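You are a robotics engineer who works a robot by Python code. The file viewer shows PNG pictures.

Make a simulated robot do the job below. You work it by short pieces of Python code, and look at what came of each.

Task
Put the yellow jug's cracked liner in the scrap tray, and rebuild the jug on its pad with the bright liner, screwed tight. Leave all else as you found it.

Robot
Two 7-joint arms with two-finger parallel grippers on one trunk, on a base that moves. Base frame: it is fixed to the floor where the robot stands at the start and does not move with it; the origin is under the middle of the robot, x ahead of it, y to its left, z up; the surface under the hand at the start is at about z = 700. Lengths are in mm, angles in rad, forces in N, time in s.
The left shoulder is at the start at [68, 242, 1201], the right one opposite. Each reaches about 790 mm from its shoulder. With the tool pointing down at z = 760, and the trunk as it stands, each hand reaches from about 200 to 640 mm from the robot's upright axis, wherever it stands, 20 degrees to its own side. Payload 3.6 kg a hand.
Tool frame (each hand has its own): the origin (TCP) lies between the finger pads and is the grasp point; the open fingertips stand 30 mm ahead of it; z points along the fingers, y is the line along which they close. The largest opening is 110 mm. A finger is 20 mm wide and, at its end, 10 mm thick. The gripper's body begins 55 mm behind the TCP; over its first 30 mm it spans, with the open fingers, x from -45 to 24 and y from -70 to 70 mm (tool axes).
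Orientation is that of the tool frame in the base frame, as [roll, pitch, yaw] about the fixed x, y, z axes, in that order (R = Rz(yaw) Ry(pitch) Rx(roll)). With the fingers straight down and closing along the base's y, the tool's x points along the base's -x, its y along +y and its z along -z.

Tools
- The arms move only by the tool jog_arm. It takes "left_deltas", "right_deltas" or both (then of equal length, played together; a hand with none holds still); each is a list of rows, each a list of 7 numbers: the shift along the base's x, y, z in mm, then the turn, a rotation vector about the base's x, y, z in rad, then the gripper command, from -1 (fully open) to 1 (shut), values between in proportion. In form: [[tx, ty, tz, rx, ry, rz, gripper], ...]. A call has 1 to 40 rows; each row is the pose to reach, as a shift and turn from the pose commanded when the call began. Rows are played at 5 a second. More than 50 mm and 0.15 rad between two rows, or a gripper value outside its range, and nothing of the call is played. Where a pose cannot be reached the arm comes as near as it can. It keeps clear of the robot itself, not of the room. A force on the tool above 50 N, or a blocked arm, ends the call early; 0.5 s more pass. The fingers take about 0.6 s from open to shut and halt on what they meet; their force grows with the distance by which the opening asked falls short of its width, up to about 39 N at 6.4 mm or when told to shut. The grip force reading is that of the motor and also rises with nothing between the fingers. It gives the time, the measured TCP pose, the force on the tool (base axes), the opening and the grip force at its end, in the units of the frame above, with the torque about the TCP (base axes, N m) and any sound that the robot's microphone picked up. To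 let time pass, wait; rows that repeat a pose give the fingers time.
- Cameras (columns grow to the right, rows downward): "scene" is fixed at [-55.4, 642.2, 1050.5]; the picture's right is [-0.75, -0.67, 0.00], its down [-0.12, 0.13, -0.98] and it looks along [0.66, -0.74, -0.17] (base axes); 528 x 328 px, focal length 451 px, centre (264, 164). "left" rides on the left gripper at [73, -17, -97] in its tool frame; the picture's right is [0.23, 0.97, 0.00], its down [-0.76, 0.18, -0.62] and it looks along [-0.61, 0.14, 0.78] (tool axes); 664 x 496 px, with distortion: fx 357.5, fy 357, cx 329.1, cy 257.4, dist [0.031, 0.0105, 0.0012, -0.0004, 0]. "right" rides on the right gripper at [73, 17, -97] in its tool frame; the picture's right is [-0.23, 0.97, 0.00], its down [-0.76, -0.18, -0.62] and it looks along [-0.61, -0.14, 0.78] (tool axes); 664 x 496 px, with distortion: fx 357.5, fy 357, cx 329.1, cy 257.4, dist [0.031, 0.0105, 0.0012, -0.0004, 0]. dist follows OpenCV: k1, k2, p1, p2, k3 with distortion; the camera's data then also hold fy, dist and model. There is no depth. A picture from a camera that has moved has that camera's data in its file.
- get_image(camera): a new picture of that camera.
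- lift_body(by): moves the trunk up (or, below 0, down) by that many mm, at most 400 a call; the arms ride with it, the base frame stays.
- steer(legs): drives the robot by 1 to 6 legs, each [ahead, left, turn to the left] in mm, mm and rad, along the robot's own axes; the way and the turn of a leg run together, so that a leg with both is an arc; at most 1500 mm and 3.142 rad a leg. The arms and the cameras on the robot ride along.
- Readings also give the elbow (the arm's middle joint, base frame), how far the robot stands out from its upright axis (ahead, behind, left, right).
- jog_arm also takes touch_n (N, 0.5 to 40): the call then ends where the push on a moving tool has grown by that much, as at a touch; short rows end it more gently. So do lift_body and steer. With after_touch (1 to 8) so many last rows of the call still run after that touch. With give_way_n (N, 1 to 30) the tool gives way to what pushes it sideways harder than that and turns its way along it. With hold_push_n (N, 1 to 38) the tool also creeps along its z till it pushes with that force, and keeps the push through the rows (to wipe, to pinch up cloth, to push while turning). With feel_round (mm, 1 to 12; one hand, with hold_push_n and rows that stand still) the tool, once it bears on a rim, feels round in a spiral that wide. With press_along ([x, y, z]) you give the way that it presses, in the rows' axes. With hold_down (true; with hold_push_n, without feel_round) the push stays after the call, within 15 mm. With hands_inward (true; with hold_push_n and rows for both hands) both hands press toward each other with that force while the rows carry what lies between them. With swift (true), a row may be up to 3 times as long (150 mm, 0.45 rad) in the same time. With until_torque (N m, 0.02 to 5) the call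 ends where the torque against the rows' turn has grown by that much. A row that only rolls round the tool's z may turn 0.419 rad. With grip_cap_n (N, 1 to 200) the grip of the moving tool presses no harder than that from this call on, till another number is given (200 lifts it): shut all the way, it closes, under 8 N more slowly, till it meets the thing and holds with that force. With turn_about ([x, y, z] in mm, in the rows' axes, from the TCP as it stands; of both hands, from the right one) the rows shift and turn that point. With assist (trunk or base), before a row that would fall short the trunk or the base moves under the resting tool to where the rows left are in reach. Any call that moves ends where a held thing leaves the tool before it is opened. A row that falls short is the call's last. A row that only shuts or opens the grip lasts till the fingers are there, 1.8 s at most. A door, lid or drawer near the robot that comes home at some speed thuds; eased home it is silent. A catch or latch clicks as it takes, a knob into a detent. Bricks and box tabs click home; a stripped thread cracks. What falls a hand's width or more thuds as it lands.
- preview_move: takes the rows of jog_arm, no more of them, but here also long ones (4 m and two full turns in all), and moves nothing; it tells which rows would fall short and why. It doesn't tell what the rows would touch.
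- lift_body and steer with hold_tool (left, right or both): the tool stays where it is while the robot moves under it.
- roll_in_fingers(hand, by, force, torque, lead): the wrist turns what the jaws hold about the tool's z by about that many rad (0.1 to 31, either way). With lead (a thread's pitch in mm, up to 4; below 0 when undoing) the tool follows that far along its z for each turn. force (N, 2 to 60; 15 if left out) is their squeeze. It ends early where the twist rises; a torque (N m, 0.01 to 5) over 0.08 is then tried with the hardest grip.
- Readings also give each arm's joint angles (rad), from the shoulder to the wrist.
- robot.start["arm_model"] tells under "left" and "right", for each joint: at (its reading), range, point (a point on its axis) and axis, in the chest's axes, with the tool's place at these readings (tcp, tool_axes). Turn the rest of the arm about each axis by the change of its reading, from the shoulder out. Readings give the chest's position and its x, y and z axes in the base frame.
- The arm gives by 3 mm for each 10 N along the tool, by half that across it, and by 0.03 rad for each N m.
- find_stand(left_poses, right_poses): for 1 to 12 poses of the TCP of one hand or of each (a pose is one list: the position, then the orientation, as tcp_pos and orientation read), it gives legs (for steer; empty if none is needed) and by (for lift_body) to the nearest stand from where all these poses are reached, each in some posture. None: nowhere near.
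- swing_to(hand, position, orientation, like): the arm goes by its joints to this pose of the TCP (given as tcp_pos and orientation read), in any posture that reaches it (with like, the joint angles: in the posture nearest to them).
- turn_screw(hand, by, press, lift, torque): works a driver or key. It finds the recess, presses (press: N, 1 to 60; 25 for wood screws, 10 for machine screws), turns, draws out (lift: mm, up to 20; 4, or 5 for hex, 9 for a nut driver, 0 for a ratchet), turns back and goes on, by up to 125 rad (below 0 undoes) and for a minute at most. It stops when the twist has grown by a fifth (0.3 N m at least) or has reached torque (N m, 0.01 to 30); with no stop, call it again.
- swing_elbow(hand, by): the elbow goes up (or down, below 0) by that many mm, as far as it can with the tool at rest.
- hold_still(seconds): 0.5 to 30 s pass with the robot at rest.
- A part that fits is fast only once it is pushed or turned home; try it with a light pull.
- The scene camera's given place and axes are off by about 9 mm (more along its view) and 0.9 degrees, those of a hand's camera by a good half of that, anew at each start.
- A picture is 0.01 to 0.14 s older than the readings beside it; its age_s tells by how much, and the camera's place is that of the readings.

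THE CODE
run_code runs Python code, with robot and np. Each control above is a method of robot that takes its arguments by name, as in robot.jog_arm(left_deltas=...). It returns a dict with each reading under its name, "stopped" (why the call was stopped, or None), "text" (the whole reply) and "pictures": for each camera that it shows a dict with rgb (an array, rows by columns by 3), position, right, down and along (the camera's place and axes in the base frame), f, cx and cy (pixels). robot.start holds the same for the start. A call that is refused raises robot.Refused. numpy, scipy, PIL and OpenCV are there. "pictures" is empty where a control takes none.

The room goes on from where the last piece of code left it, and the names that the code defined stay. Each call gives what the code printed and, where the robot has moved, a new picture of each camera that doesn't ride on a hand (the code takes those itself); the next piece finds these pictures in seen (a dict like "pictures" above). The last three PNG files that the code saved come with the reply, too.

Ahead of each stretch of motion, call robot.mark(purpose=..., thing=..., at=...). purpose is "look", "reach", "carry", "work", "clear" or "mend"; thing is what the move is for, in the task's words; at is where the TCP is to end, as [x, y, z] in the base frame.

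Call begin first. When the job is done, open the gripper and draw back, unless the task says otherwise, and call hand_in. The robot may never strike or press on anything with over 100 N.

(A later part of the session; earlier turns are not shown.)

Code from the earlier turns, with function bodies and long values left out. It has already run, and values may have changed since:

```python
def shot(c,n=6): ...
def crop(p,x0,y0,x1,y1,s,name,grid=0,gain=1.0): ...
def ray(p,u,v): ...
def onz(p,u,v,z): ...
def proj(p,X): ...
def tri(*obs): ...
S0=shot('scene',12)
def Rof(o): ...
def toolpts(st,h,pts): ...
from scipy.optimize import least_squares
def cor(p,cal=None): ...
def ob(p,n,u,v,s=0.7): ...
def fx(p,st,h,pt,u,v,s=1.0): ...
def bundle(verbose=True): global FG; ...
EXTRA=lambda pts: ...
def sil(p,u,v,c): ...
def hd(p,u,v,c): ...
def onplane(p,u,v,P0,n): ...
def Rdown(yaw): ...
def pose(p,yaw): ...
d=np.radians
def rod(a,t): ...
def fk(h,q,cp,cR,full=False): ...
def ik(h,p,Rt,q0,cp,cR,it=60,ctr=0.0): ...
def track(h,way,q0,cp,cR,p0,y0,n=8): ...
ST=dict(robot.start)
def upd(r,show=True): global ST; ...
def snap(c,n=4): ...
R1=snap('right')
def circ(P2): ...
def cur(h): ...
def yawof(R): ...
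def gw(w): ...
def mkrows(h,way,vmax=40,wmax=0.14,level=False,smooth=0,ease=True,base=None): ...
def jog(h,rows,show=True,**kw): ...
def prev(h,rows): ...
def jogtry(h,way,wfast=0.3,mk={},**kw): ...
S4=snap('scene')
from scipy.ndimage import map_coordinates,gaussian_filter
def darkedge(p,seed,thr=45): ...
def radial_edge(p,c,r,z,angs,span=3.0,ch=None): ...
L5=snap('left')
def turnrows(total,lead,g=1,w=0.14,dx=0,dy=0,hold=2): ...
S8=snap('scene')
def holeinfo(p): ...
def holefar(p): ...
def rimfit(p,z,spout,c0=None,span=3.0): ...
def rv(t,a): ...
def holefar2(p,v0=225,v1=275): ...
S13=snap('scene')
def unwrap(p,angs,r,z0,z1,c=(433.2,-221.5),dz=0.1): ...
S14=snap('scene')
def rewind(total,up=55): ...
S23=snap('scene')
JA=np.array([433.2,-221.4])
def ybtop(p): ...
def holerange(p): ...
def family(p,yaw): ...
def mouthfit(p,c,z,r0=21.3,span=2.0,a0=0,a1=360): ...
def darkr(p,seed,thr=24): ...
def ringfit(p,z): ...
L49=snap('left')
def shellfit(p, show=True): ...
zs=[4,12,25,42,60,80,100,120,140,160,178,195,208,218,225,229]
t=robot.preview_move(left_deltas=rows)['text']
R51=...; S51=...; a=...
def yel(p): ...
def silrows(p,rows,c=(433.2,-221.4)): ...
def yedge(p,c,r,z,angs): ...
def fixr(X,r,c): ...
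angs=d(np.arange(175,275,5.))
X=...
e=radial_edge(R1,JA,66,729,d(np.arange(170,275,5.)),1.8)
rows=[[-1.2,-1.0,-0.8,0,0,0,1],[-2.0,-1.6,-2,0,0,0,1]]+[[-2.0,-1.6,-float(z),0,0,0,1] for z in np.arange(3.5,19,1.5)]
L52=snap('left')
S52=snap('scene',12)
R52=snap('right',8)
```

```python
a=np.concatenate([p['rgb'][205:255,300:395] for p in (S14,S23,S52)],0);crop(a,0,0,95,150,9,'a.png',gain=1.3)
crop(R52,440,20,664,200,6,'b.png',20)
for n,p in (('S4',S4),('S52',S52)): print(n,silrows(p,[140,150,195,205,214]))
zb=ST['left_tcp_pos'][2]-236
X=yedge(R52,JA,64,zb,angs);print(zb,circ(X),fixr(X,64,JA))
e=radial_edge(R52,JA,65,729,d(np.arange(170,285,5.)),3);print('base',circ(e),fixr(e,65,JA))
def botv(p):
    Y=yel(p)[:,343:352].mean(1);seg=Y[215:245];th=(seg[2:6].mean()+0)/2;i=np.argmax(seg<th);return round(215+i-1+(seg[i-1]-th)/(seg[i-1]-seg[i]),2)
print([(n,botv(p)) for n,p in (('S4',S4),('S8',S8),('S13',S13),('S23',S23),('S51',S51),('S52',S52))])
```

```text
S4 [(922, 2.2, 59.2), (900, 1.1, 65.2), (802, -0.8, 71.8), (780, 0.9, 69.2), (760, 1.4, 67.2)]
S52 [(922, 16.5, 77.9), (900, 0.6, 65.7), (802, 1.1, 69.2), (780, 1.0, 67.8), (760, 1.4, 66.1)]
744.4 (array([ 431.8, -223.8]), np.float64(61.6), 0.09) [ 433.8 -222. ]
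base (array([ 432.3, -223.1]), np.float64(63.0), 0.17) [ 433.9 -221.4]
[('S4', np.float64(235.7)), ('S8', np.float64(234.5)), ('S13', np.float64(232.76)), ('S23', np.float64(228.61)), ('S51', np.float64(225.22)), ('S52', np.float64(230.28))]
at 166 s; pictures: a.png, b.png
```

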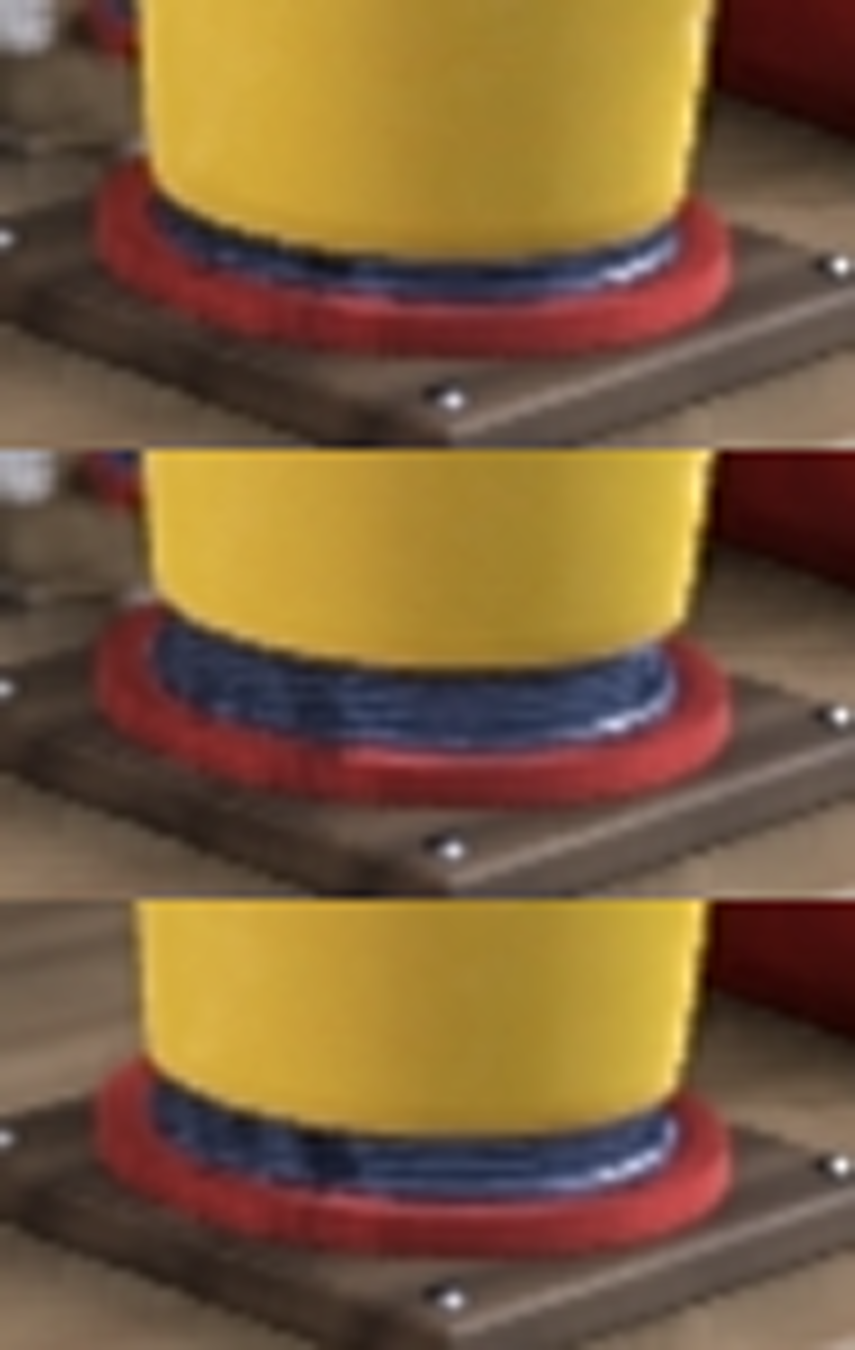

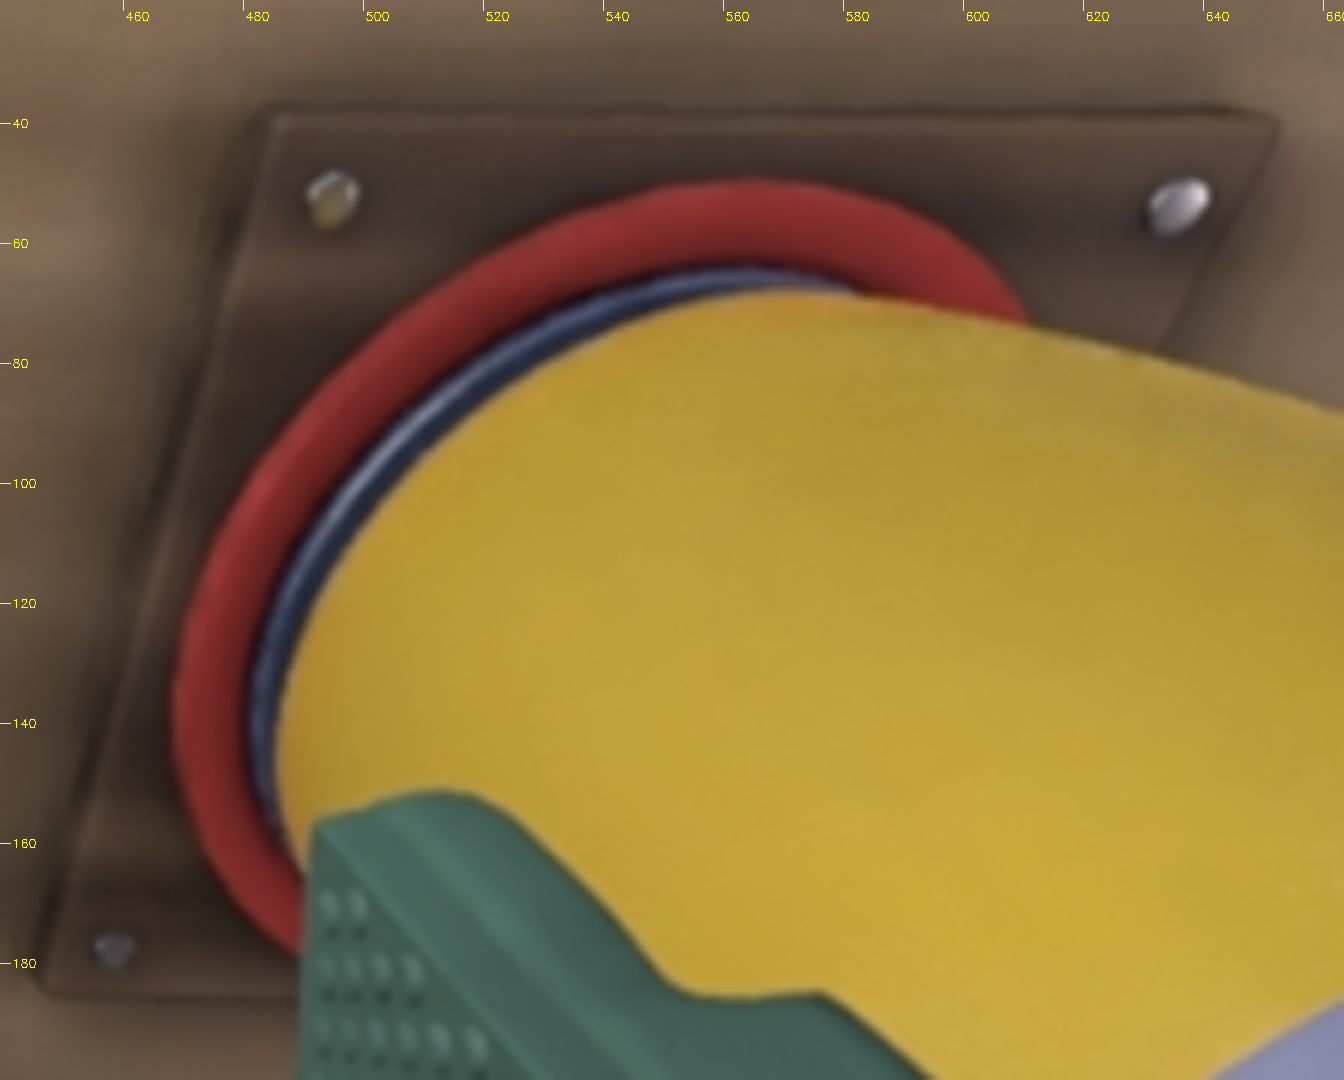

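```python
robot.mark(purpose='work',thing='yellow jug shell',at=[433.4,-221.8,977])
START=dict(ST)
r=jog('left',turnrows(-2.8,4.0,w=0.148,hold=0),hold_push_n=4,until_torque=0.6)
print(r['text'][:200])
L53=snap('left');S53=snap('scene',12);R53=snap('right',8)
def status(S,R,L=None):
    h=(235.7-botv(S))*2.2
    X=yedge(R,JA,64,731+h,angs);e=radial_edge(R,JA,65,729,d(np.arange(170,285,5.)),3)
    print('gap mm %.1f'%h,'shell',fixr(X,64,JA),'base',fixr(e,65,JA),silrows(S,[150,205,214]))
status(S52,R52);status(S53,R53)
a=np.concatenate([p['rgb'][205:255,300:395] for p in (S52,S53)],0);crop(a,0,0,95,100,9,'a.png',gain=1.3)
crop(R53,440,20,664,200,5,'b.png',20)
```

```text
t 170.3 stopped: None
  left [432.0, -223.7, 977.8] [3.139, -0.003, 1.345] F [1.7, 2.6, 2.9] T [0.17, -0.13, 0.14] w 105.1 38.5 q [1.307, -0.12, -1.461, 1.237, 1.829, -1.95, 0.176]
  right [328.9, -443.4, 1058.8] [-3.138, 0.0, -3.054] F [-0.6, 0.2, -0.7] T [-0.01, 0.0, -0.01] w 108.6 0.1 q [1.691, 1.351, -1.705, 2.33, -2.201, 1.81, -2.819]
  * left joints allow a turn about the tool's z of [3.142, -3.316]
time_s: 170.3
left_tcp_pos: [432.0, -223.7, 977.8]
left_orientation: [3.139, -0.003, 1.345]
left_ft_force: [1.7, 2.6, 2.9]
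left_ft_torque: [0.17, -0.13, 0.14]
left_width: 105.1
left_finger_force: 38.5
gap mm 11.9 shell [ 434.3 -221.4] base [ 433.9 -221.4] [(900, 0.6, 65.7), (780, 1.0, 67.8), (760, 1.4, 66.1)]
gap mm 10.7 shell [ 432.6 -224.3] base [ 434.9 -222.7] [(900, 0.6, 65.1), (780, 0.9, 67.8), (760, 1.1, 66.2)]
at 170 s; pictures: scene, a.png, b.png
```

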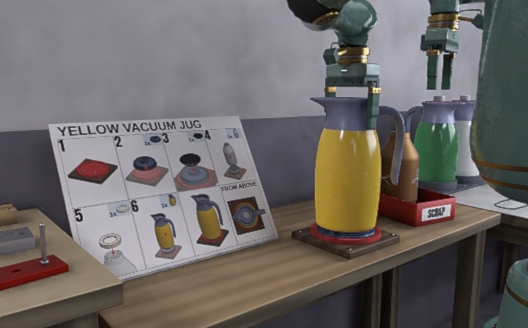

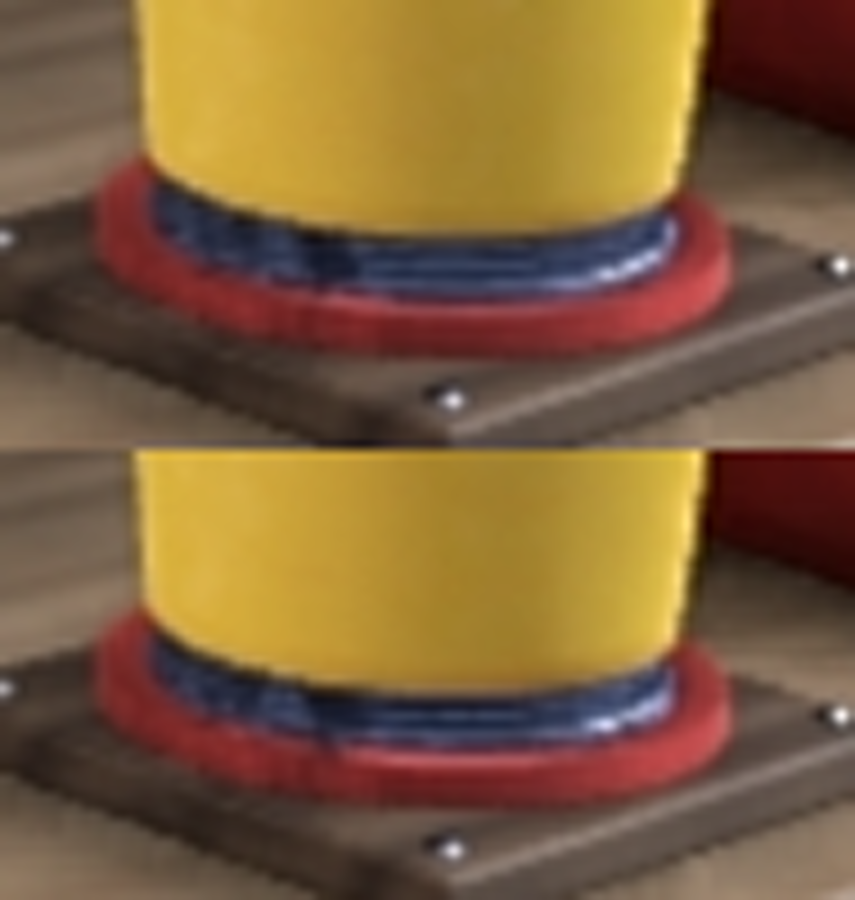

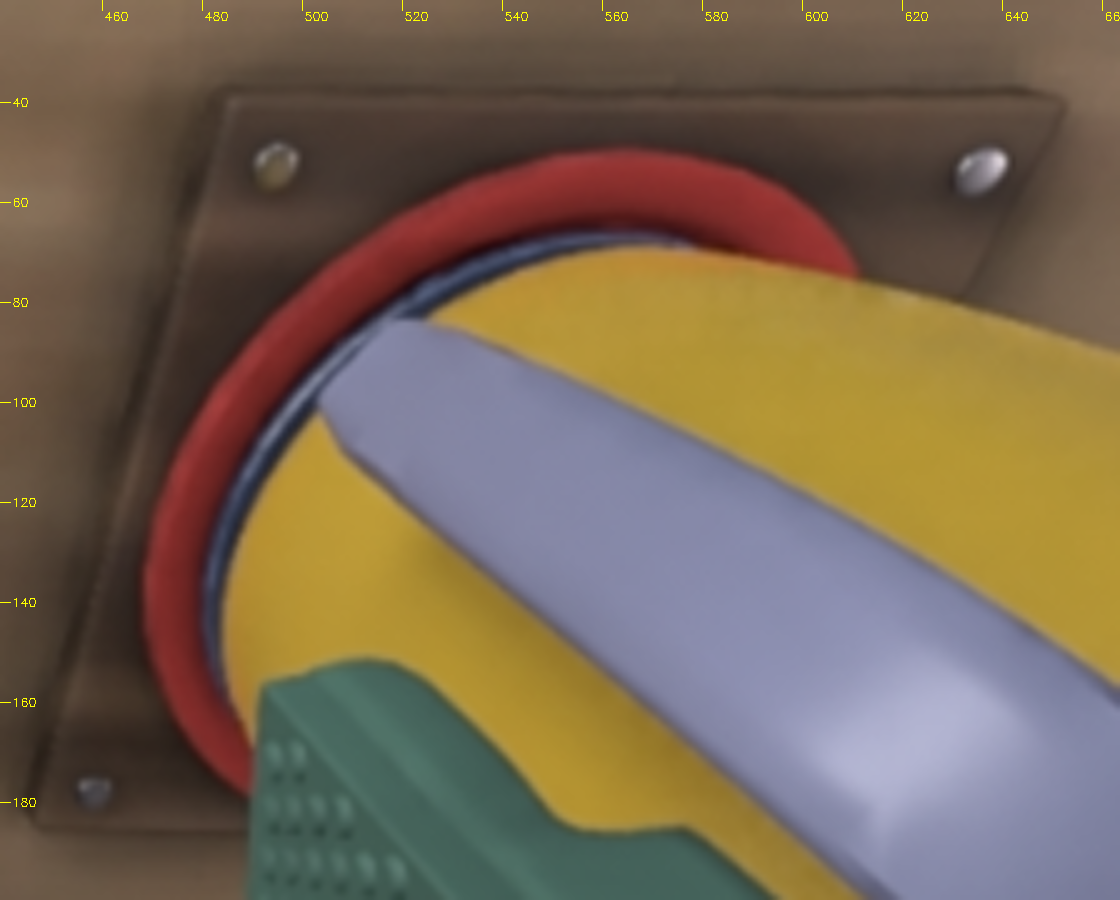

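```python
rows=turnrows(-2.95,4.0,w=0.148,hold=0)
y0=START['left_orientation'][2];y1=ST['left_orientation'][2]
for i,x in enumerate(rows):
    k=min(1,(i+1)/3);ps=y1+x[5];x[0]=float(k*(np.cos(ps)-np.cos(y0)));x[1]=float(k*(np.sin(ps)-np.sin(y0)))
r=jog('left',rows,hold_push_n=3,until_torque=0.6)
L54=snap('left');S54=snap('scene',12);R54=snap('right',8)
status(S54,R54)
a=np.concatenate([p['rgb'][205:255,300:395] for p in (S53,S54)],0);crop(a,0,0,95,100,9,'a.png',gain=1.3)
crop(R54,440,20,664,200,5,'b.png',20);crop(L54,150,0,550,360,3,'c.png',20)
```

```text
t 175.1 stopped: None
  left [432.6, -222.3, 976.9] [-3.139, 0.001, -1.608] F [2.1, 1.2, 2.2] T [0.01, -0.07, 0.14] w 105.1 38.5 q [1.164, -0.148, -1.271, 1.237, 1.726, -2.149, -2.738]
  right [329.2, -443.5, 1058.7] [-3.138, 0.0, -3.054] F [-0.1, 0.8, 0.2] T [-0.02, 0.01, 0.0] w 108.6 0.0 q [1.691, 1.351, -1.705, 2.33, -2.201, 1.81, -2.819]
  * left joints allow a turn about the tool's z of [0.175, -6.283]
gap mm 7.9 shell [ 435.4 -221.4] base [ 434.8 -221.7] [(900, 0.6, 65.0), (780, 0.6, 68.0), (760, 0.8, 66.4)]
at 175 s; pictures: scene, a.png, b.png, c.png
```

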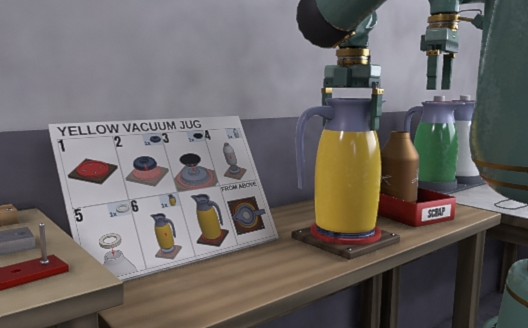

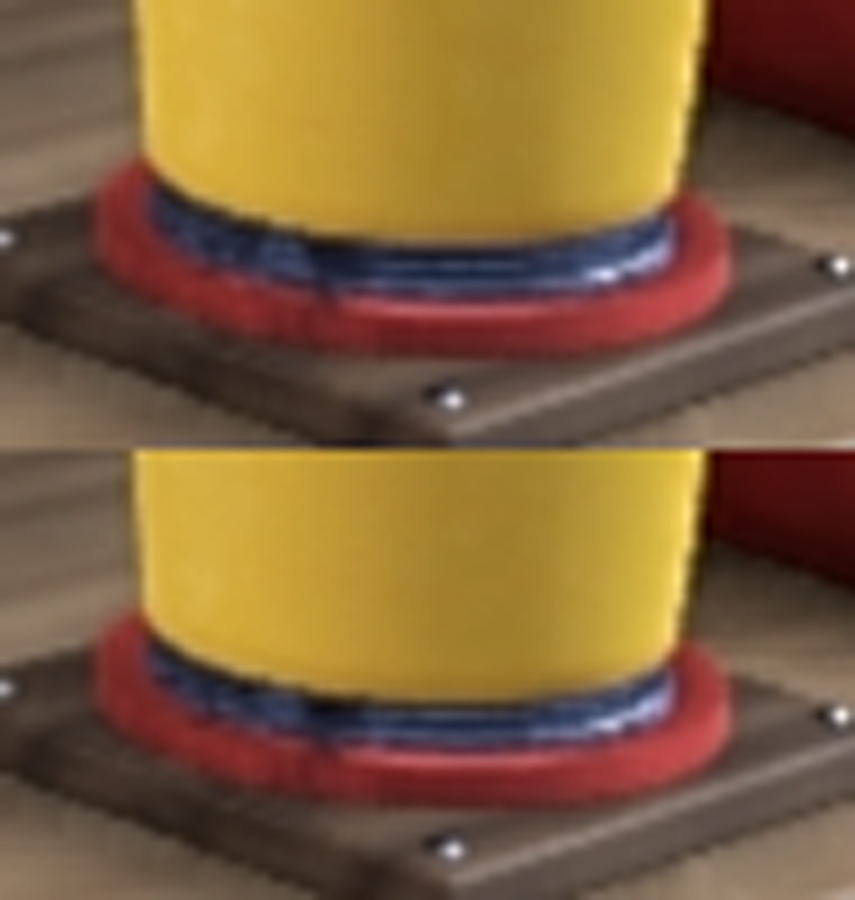

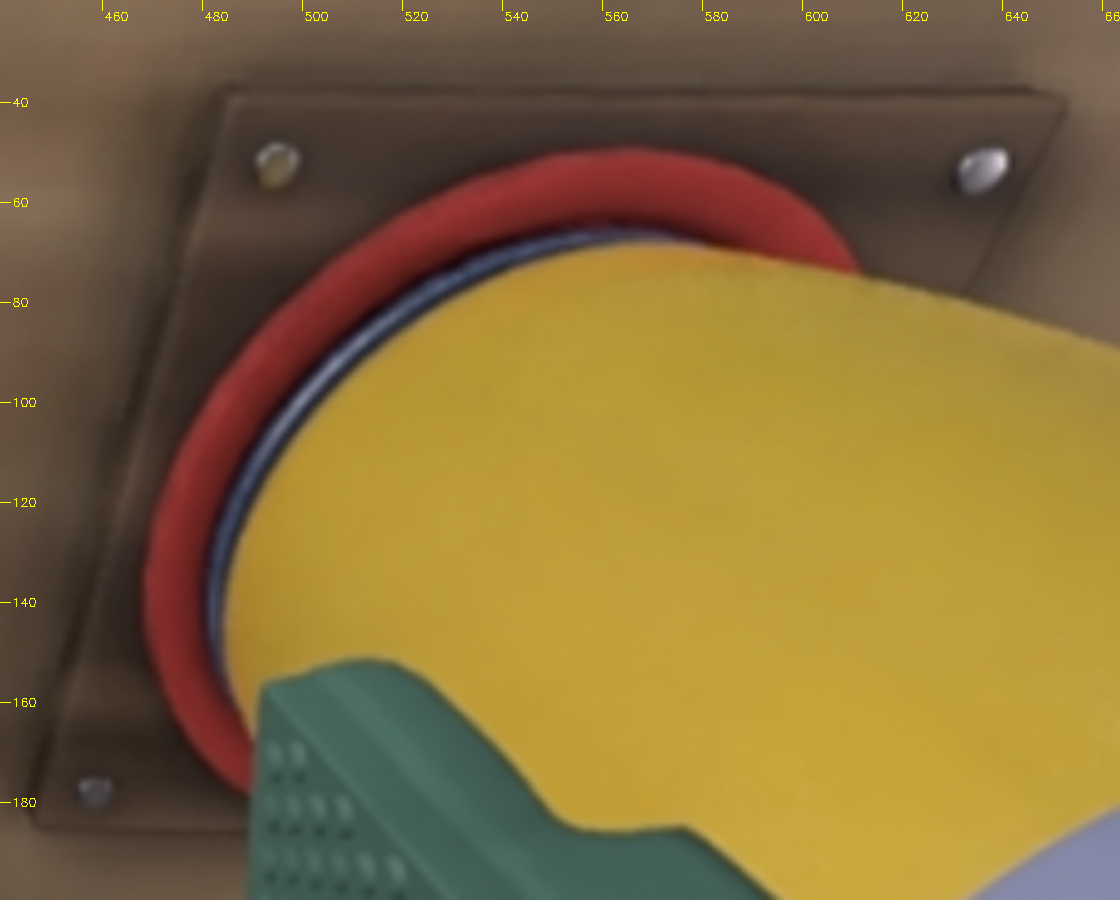

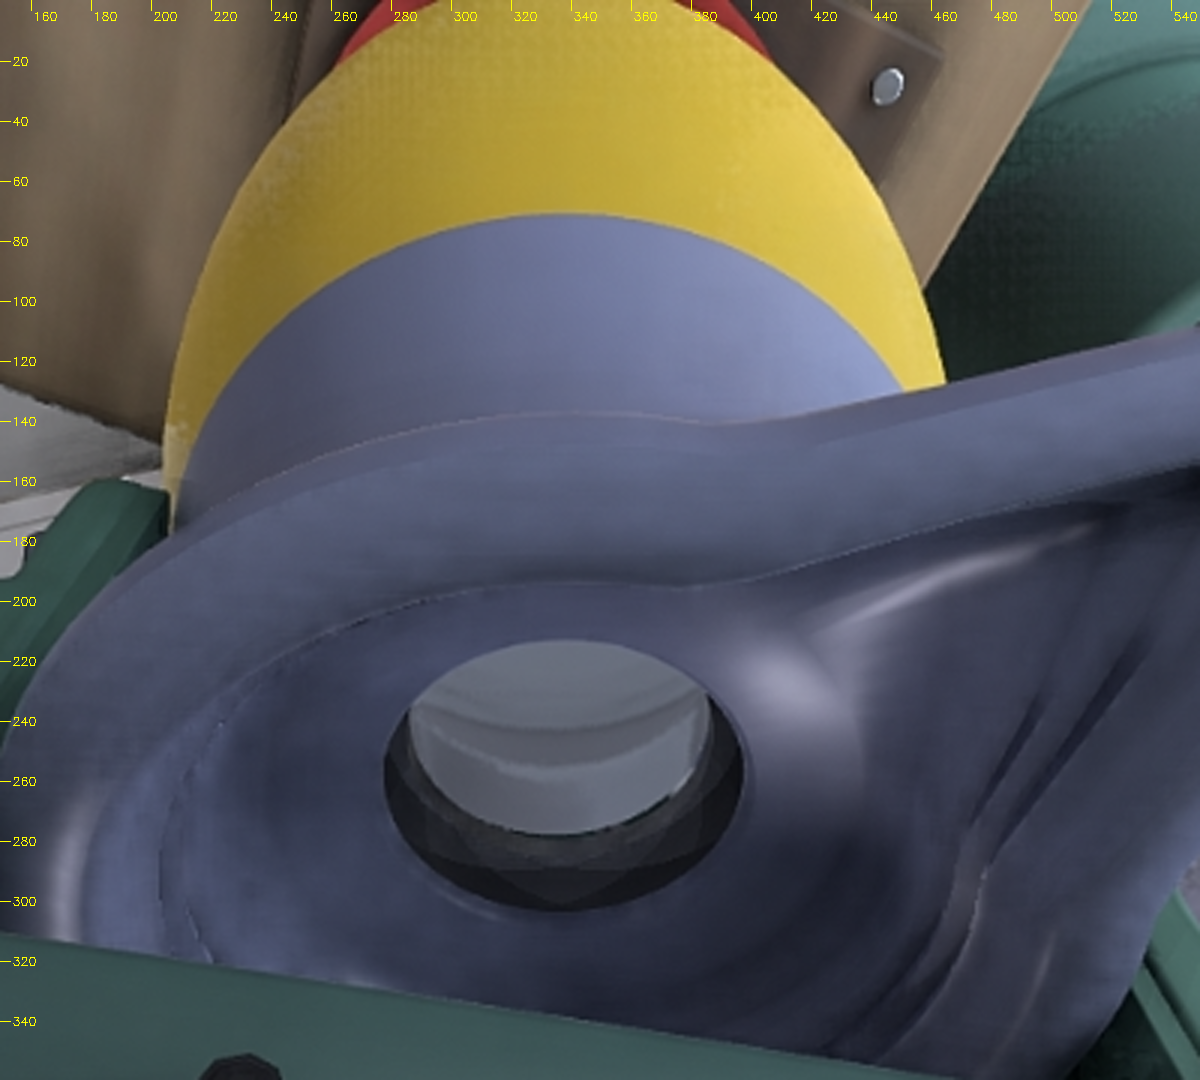

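```python
def rewind2(total,up,pre=(0,0)):
    s=np.sign(total);zs=[3,9,17,27,38,50,62]
    zs=[z for z in zs if z<up-6]+[up-2]
    rows=[[pre[0],pre[1],z,0,0,0,-1] for z in zs]+[[pre[0],pre[1],up,0,0,s*0.1,-1]]
    rem=total-rows[-1][5];n=int(np.ceil((abs(rem)-0.45)/0.40));st_=[0.28]+[(abs(rem)-0.45)/n]*n+[0.17]
    a=rows[-1][5]
    for s_ in st_:
        a+=s*s_;rows.append([pre[0],pre[1],up,0,0,float(a),-1])
    return [[float(v) for v in r] for r in rows]
SPN=ST['left_orientation'][2]-d(31)
rows=rewind2(5.65,72);t=robot.preview_move(left_deltas=rows)['text'];print(t)
assert 'every row' in t
robot.mark(purpose='reach',thing='yellow jug shell',at=[434,-222,992])
r=jog('left',[[1.0,0.3,0.5,0,0,0,1],[1.0,0.3,0.5,0,0,0,-1]])
assert r['left_width']>109
r=jog('left',rows)
L55=snap('left');S55=snap('scene',12);R55=snap('right',8)
status(S55,R55)
for z in (1006,1007): o=rimfit(L55,z,SPN,[434,-222])
crop(L55,0,0,664,496,2,'a.png',40)
```

```text
every row is in reach
t 175.9 stopped: None
  left [432.6, -222.8, 975.6] [-3.14, 0.003, -1.608] F [-0.4, -0.4, 1.2] T [0.01, -0.01, 0.0] w 110.2 0.2 q [1.164, -0.154, -1.269, 1.227, 1.723, -2.145, -2.747]
  right [328.9, -443.6, 1058.8] [-3.138, 0.0, -3.054] F [0.2, -0.4, -0.6] T [0.02, 0.04, 0.01] w 108.6 0.1 q [1.691, 1.351, -1.703, 2.33, -2.201, 1.81, -2.819]
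  * left joints allow a turn about the tool's z of [0.175, -6.283]
t 181.2 stopped: None
  left [434.7, -223.8, 1048.7] [-3.14, 0.003, -2.24] F [-0.5, 1.3, 0.4] T [-0.01, 0.01, 0.04] w 110.2 0.0 q [1.962, -0.208, -2.093, 1.295, 2.438, -1.33, 2.585]
  right [329.2, -443.5, 1058.7] [-3.138, 0.0, -3.054] F [-0.4, -0.1, -0.4] T [-0.02, 0.01, -0.01] w 108.6 0.1 q [1.693, 1.353, -1.703, 2.33, -2.199, 1.812, -2.819]
  * left joints allow a turn about the tool's z of [6.283, -0.698]
gap mm 8.0 shell [ 435.4 -221.4] base [ 434.8 -221.7] [(900, -0.3, 64.9), (780, 0.5, 68.0), (760, 0.6, 66.4)]
rim [ 435.2 -221.1] 53.8 0.12 25 offset base [0.5 2.7] tool [-2.4  1.3]
rim [ 435.1 -221.6] 53.4 0.1 27 offset base [0.4 2.2] tool [-2.   1.1]
at 181 s; pictures: scene, a.png
```

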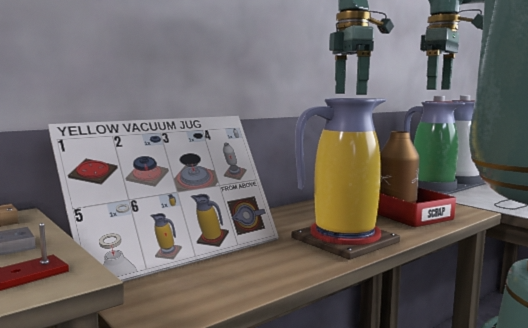

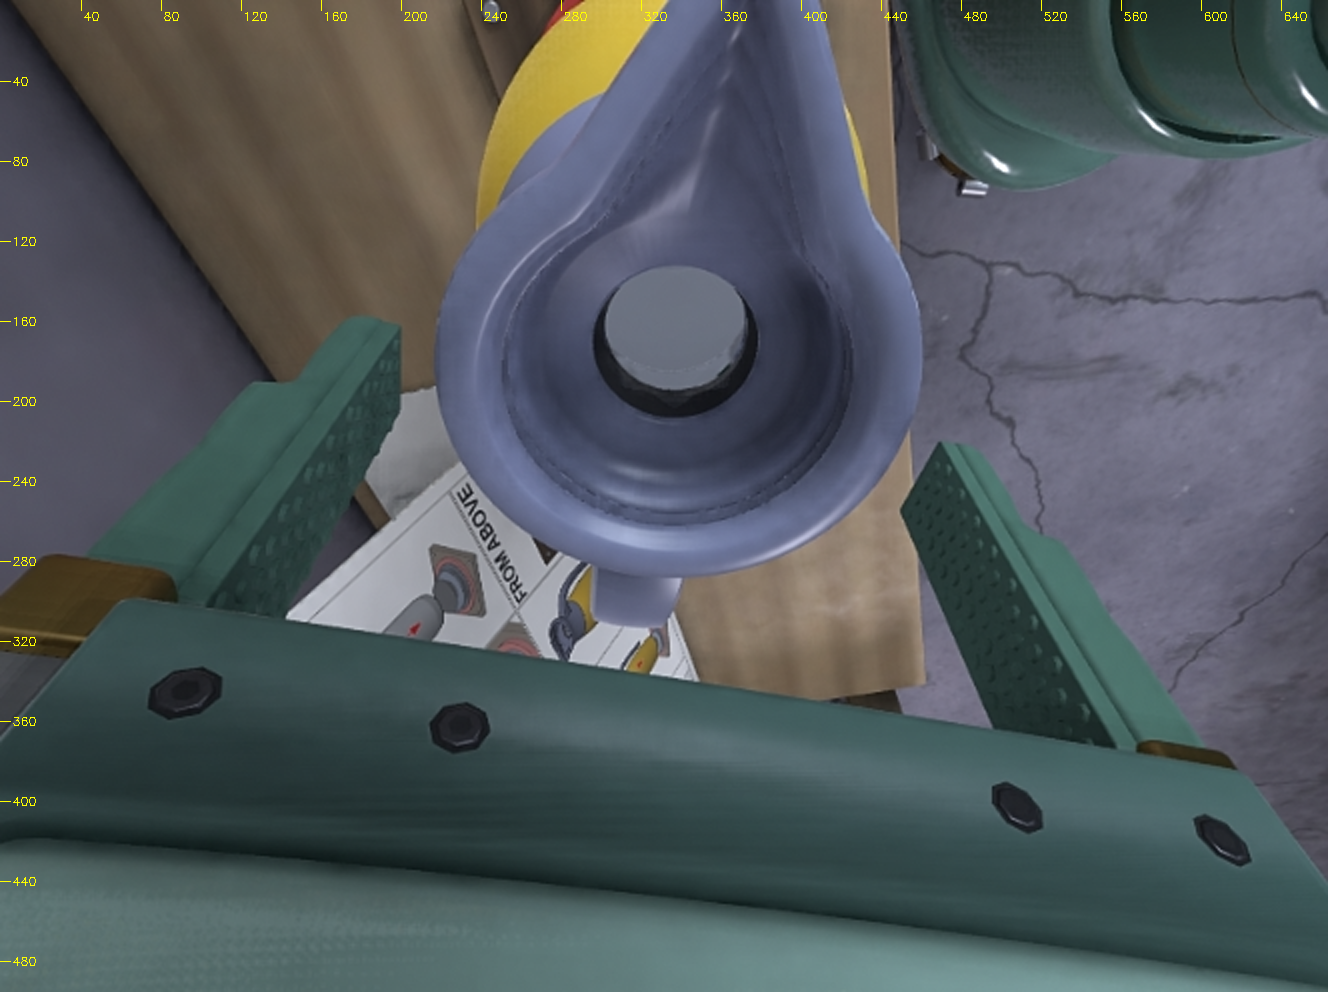

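```python
def rimoff(p,spn,z0):
    best=None
    import io,contextlib
    res=[]
    t=np.array(p['st']['left_tcp_pos'])
    for z in (z0-1,z0,z0+1):
        angs_=spn+d(np.arange(50,311,5.));c=np.array([434.3,-221.7])
        for it in range(3):
            e=radial_edge(p,c,53.3,z,angs_,3.0 if it==0 else 1.5);e=e[e[:,5]>np.percentile(e[:,5],25)]
            for i in range(4):
                c,r_,s_=circ(e);k=np.abs(np.linalg.norm(e[:,:2]-c,axis=1)-r_)<max(1.5*s_,0.25);e=e[k]
        res.append((z,*c,r_,s_,len(e)))
    print(np.round(res,1).tolist(),t)
    b=min(res,key=lambda x:abs(x[3]-53.3)+2*x[4]);return np.array([b[1],b[2],b[0]])-t
def regrip(o,depth=13.5):
    yw=ST['left_orientation'][2];o=np.array(o,float);o[:2]+=0.3*np.array([np.sin(yw),-np.cos(yw)])
    D=-o[2]+depth
    rows=[[float(o[0]),float(o[1]),-float(z),0,0,0,-1] for z in (5,D*0.33,D*0.55,D*0.76,D*0.92,D)]
    r=jog('left',rows,touch_n=4)
    assert r['stopped'] is None
    return jog('left',[[0,0,0,0,0,0,1]]*2)
r=regrip([0.4,2.2,-41.5])
robot.mark(purpose='work',thing='yellow jug shell',at=[434,-222,990])
r=jog('left',turnrows(-5.62,0,w=0.25,hold=0),hold_push_n=2.5,until_torque=0.7)
L56=snap('left');S56=snap('scene',12);R56=snap('right',8)
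status(S56,R56)
crop(L56,150,0,550,360,3,'a.png',20);crop(R56,440,20,664,200,5,'b.png',20)
```

```text
t 183.9 stopped: None
  left [433.1, -219.2, 992.7] [3.14, 0.0, -2.241] F [-0.5, -0.8, -0.4] T [0.03, 0.06, -0.03] w 110.2 0.0 q [1.82, -0.209, -2.105, 1.271, 2.29, -1.292, 2.608]
  right [329.2, -443.7, 1058.9] [-3.138, 0.0, -3.054] F [1.1, 0.0, -0.1] T [0.0, 0.01, -0.01] w 108.6 0.0 q [1.696, 1.353, -1.702, 2.332, -2.197, 1.817, -2.82]
  * left joints allow a turn about the tool's z of [5.934, -0.698]
t 185.1 stopped: None
  left [432.9, -220.6, 992.5] [3.138, 0.002, -2.241] F [1.1, -0.1, -0.4] T [-0.03, -0.01, -0.04] w 104.7 39.2 q [1.819, -0.209, -2.103, 1.264, 2.295, -1.295, 2.604]
  right [329.2, -443.7, 1058.6] [-3.138, 0.0, -3.054] F [-0.4, 0.2, 0.6] T [-0.01, -0.03, -0.02] w 108.6 0.0 q [1.696, 1.353, -1.702, 2.332, -2.197, 1.817, -2.82]
  * left joints allow a turn about the tool's z of [5.934, -0.698]
t 190.4 stopped: None
  left [432.3, -218.7, 989.9] [3.13, -0.002, -1.582] F [-2.1, -1.0, 1.7] T [0.03, 0.36, 0.15] w 104.6 38.9 q [1.271, -0.115, -1.37, 1.26, 1.84, -2.065, -2.71]
  right [328.7, -443.7, 1058.8] [-3.138, 0.0, -3.054] F [-1.4, 0.7, 0.0] T [-0.01, 0.01, 0.01] w 108.6 0.1 q [1.696, 1.353, -1.702, 2.332, -2.197, 1.817, -2.82]
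  * left joints allow a turn about the tool's z of [0.349, -6.283]
gap mm 4.0 shell [ 434.1 -220.1] base [ 433.4 -221.1] [(900, 12.3, 52.3), (780, 1.1, 68.3), (760, 1.5, 66.5)]
at 190 s; pictures: scene, a.png, b.png
```

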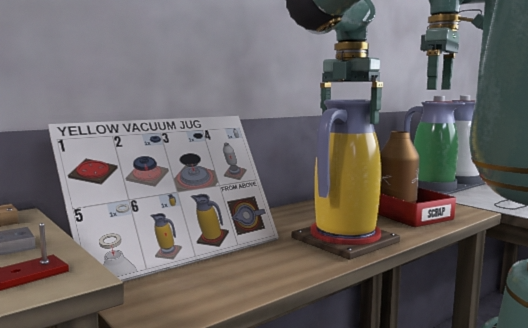

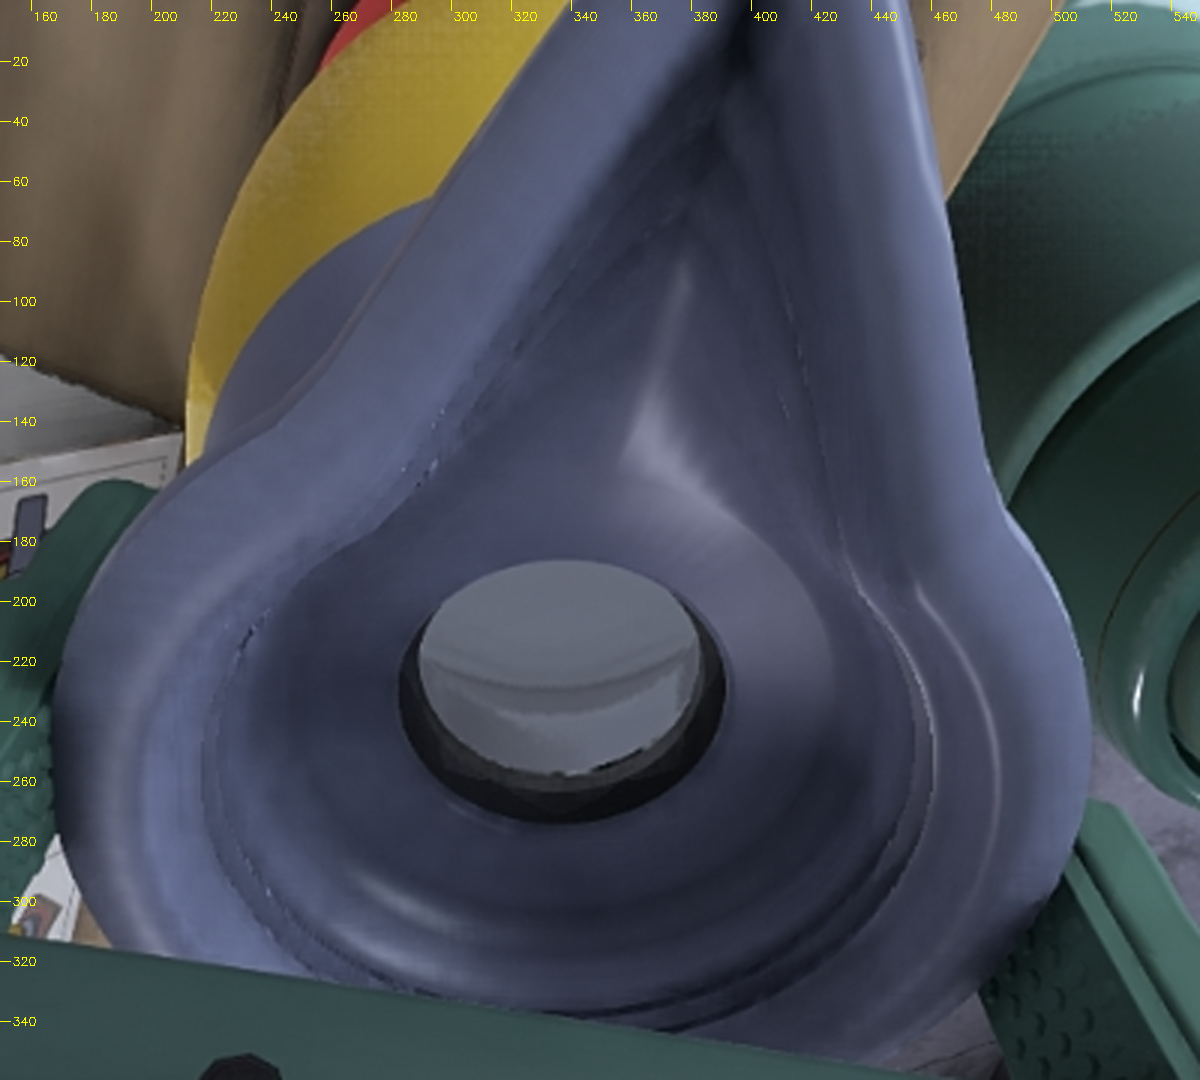

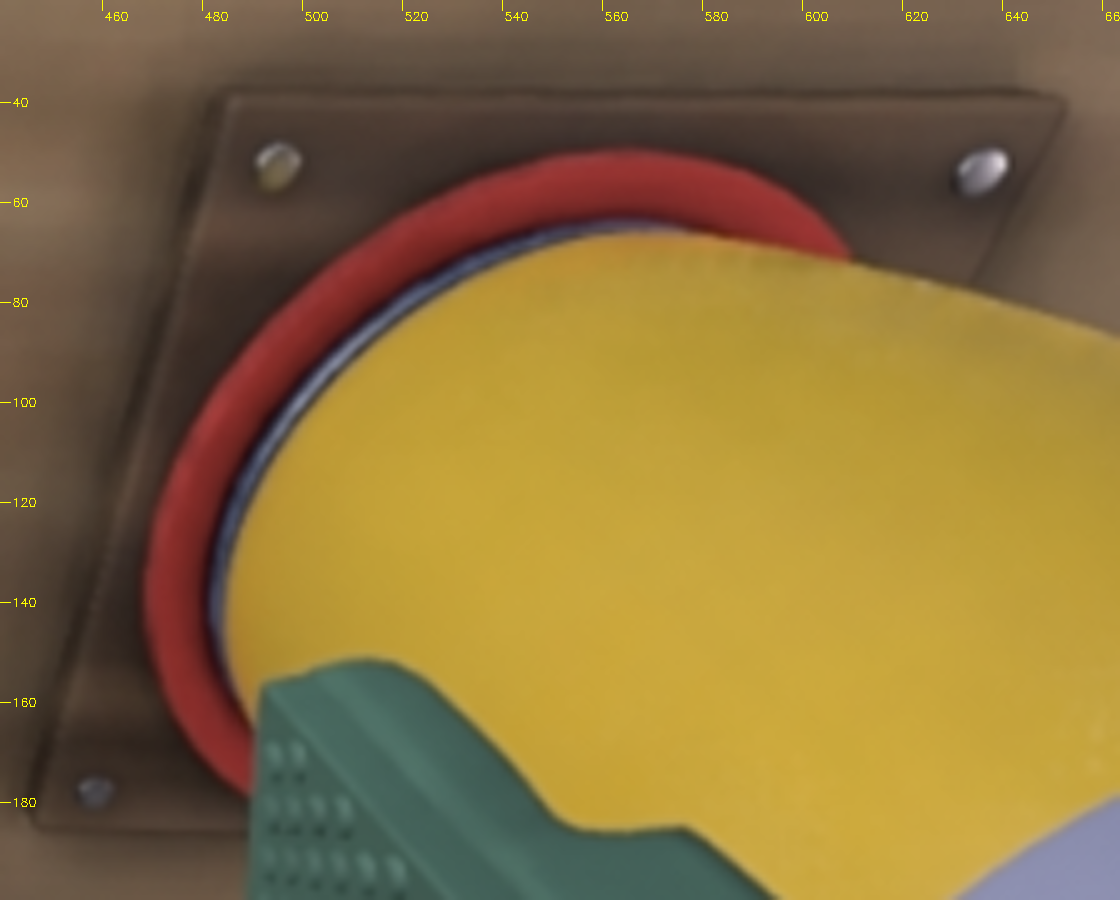

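```python
SPN=ST['left_orientation'][2]+d(5)
rows=rewind2(5.88,56);t=robot.preview_move(left_deltas=rows)['text'];print(t)
assert 'every row' in t
robot.mark(purpose='reach',thing='yellow jug shell',at=[433.3,-221.4,988.5])
r=jog('left',[[0.5,-1.9,0.4,0,0,0.01,1],[0.5,-1.9,0.4,0,0,0.01,-1]])
assert r['left_width']>109
r=jog('left',rows)
L57=snap('left');S57=snap('scene',12);R57=snap('right',8)
status(S57,R57)
o=rimoff(L57,SPN,1002.5);print(o)
crop(L57,0,0,664,496,2,'a.png',40)
```

```text
every row is in reach
t 191.2 stopped: None
  left [432.9, -221.5, 989.2] [-3.14, 0.001, -1.571] F [-1.0, 0.0, -0.4] T [0.01, -0.03, -0.02] w 109.9 0.0 q [1.274, -0.12, -1.374, 1.26, 1.831, -2.061, -2.695]
  right [329.0, -443.6, 1058.7] [-3.138, 0.0, -3.054] F [0.7, -1.0, -0.1] T [-0.02, -0.02, 0.01] w 108.6 0.1 q [1.696, 1.353, -1.702, 2.332, -2.197, 1.817, -2.82]
  * left joints allow a turn about the tool's z of [0.349, -6.283]
t 196.2 stopped: None
  left [434.0, -220.9, 1045.2] [-3.14, 0.003, -1.965] F [-0.4, -0.5, 0.1] T [-0.02, -0.02, 0.03] w 109.9 0.0 q [2.002, -0.232, -2.159, 1.3, 2.494, -1.265, 2.81]
  right [329.0, -443.7, 1058.6] [-3.138, 0.0, -3.054] F [-0.3, -0.2, 0.1] T [-0.01, 0.02, 0.01] w 108.6 0.0 q [1.695, 1.353, -1.702, 2.332, -2.199, 1.815, -2.82]
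  * left joints allow a turn about the tool's z of [6.283, -0.349]
gap mm 3.9 shell [ 434.  -220.4] base [ 433.3 -221.2] [(900, 13.4, 52.0), (780, 1.6, 68.5), (760, 1.7, 66.7)]
[[1001.5, 432.6, -219.9, 53.6, 0.1, 15.0], [1002.5, 432.6, -220.4, 53.3, 0.2, 22.0], [1003.5, 432.5, -220.3, 53.1, 0.2, 24.0]] [ 434.  -220.9 1045.2]
[ -1.4   0.5 -42.7]
at 196 s; pictures: scene, a.png
```

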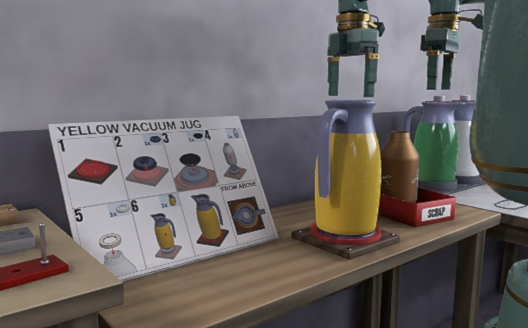

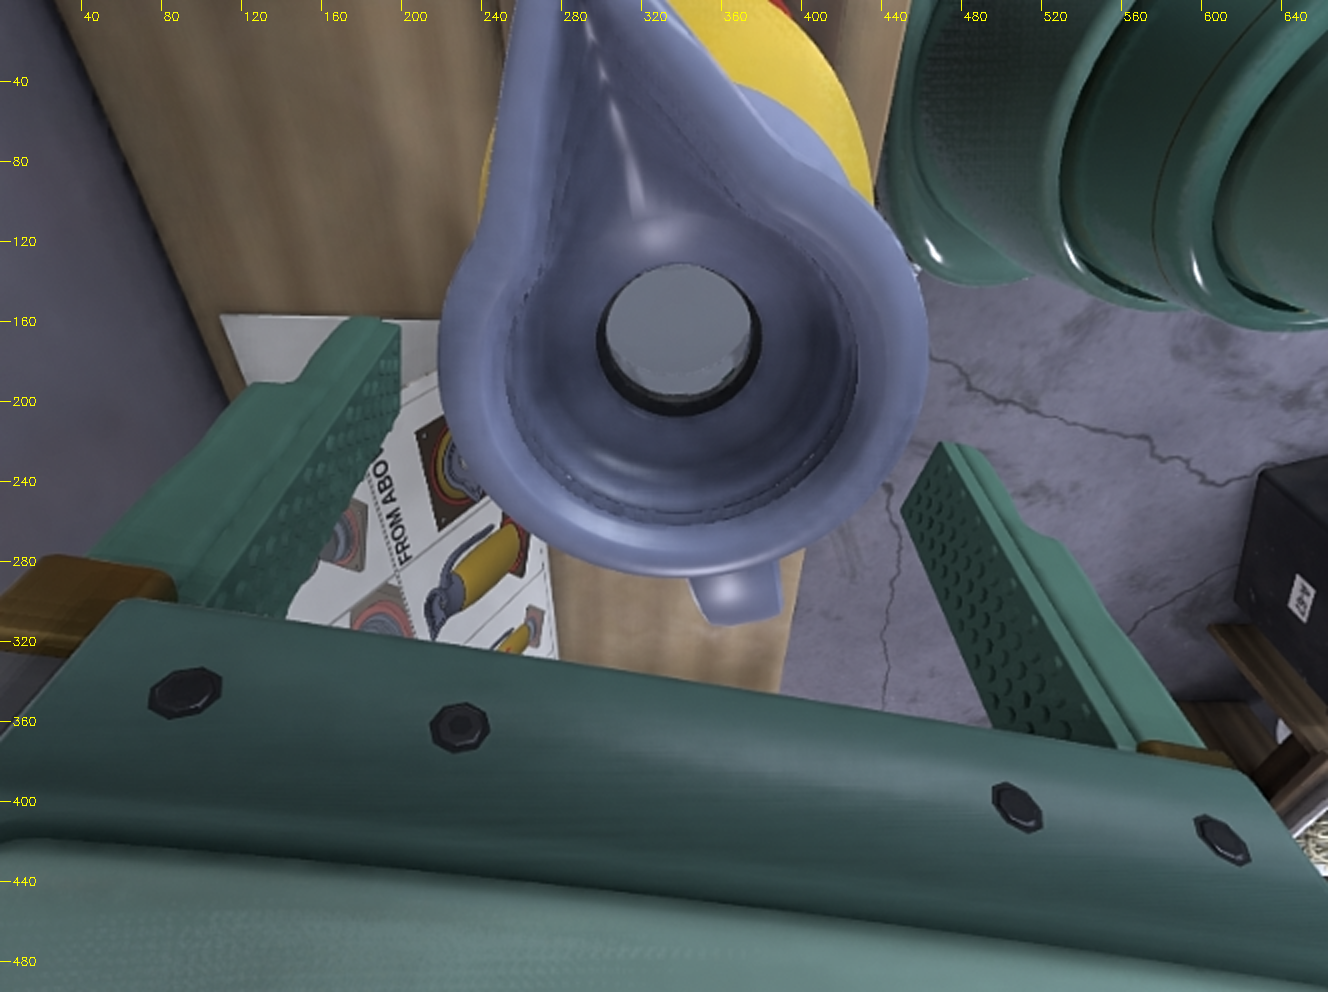

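```python
r=regrip(o)
G7=dict(ST);L58=snap('left')
robot.mark(purpose='work',thing='yellow jug shell',at=[433.3,-221.4,984.5])
steps=[0.08,0.16]+[0.22]*14+[0.18,0.15,0.15]+[0.12]*6+[0.1]*13
a=np.cumsum(steps);print(a[-1],len(a))
rows=[[0,0,0,0,0,-float(x),1] for x in a]
r=jog('left',rows,hold_push_n=3,until_torque=0.6)
L59=snap('left');S59=snap('scene',12);R59=snap('right',8)
status(S59,R59)
a=np.concatenate([p['rgb'][130:330,230:450] for p in (L5,L58,L59)],1);crop(a,0,0,660,200,2.4,'a.png',gain=1.5);crop(R59,440,20,664,200,5,'b.png',20)
```

```text
t 198.9 stopped: None
  left [432.2, -220.3, 990.0] [-3.14, 0.003, -1.969] F [0.0, 0.5, 0.1] T [-0.05, -0.02, -0.01] w 109.9 0.1 q [1.862, -0.239, -2.175, 1.271, 2.346, -1.218, 2.833]
  right [329.1, -443.7, 1058.7] [-3.138, 0.0, -3.054] F [0.6, 0.0, -0.2] T [0.0, 0.0, 0.06] w 108.6 0.0 q [1.696, 1.353, -1.7, 2.332, -2.197, 1.819, -2.822]
  * left joints allow a turn about the tool's z of [6.109, -0.349]
t 200.1 stopped: None
  left [432.1, -220.2, 989.7] [-3.14, 0.003, -1.971] F [0.6, 0.0, 2.4] T [0.02, -0.01, 0.05] w 104.9 39.1 q [1.861, -0.241, -2.175, 1.271, 2.346, -1.218, 2.833]
  right [329.0, -443.5, 1058.7] [-3.138, 0.0, -3.054] F [-0.2, -0.1, 0.3] T [0.0, 0.01, 0.0] w 108.6 0.0 q [1.696, 1.353, -1.7, 2.332, -2.197, 1.819, -2.82]
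  * left joints allow a turn about the tool's z of [6.109, -0.349]
5.819999999999997 38
t 208.1 stopped: None
  left [432.5, -220.3, 985.0] [-3.141, -0.001, -1.503] F [-0.9, 1.1, 0.8] T [-0.04, 0.03, 0.1] w 104.9 38.6 q [1.281, -0.112, -1.398, 1.267, 1.829, -2.03, -2.639]
  right [328.8, -443.5, 1058.8] [-3.138, 0.0, -3.054] F [-0.7, 0.7, 0.3] T [0.01, 0.01, -0.04] w 108.6 0.0 q [1.696, 1.353, -1.7, 2.332, -2.197, 1.819, -2.822]
  * left joints allow a turn about the tool's z of [0.349, -6.283]
gap mm 0.6 shell [ 434. -220.] base [ 434.1 -220.2] [(900, 0.8, 64.2), (780, 1.2, 68.5), (760, 1.6, 67.1)]
at 208 s; pictures: scene, a.png, b.png
```

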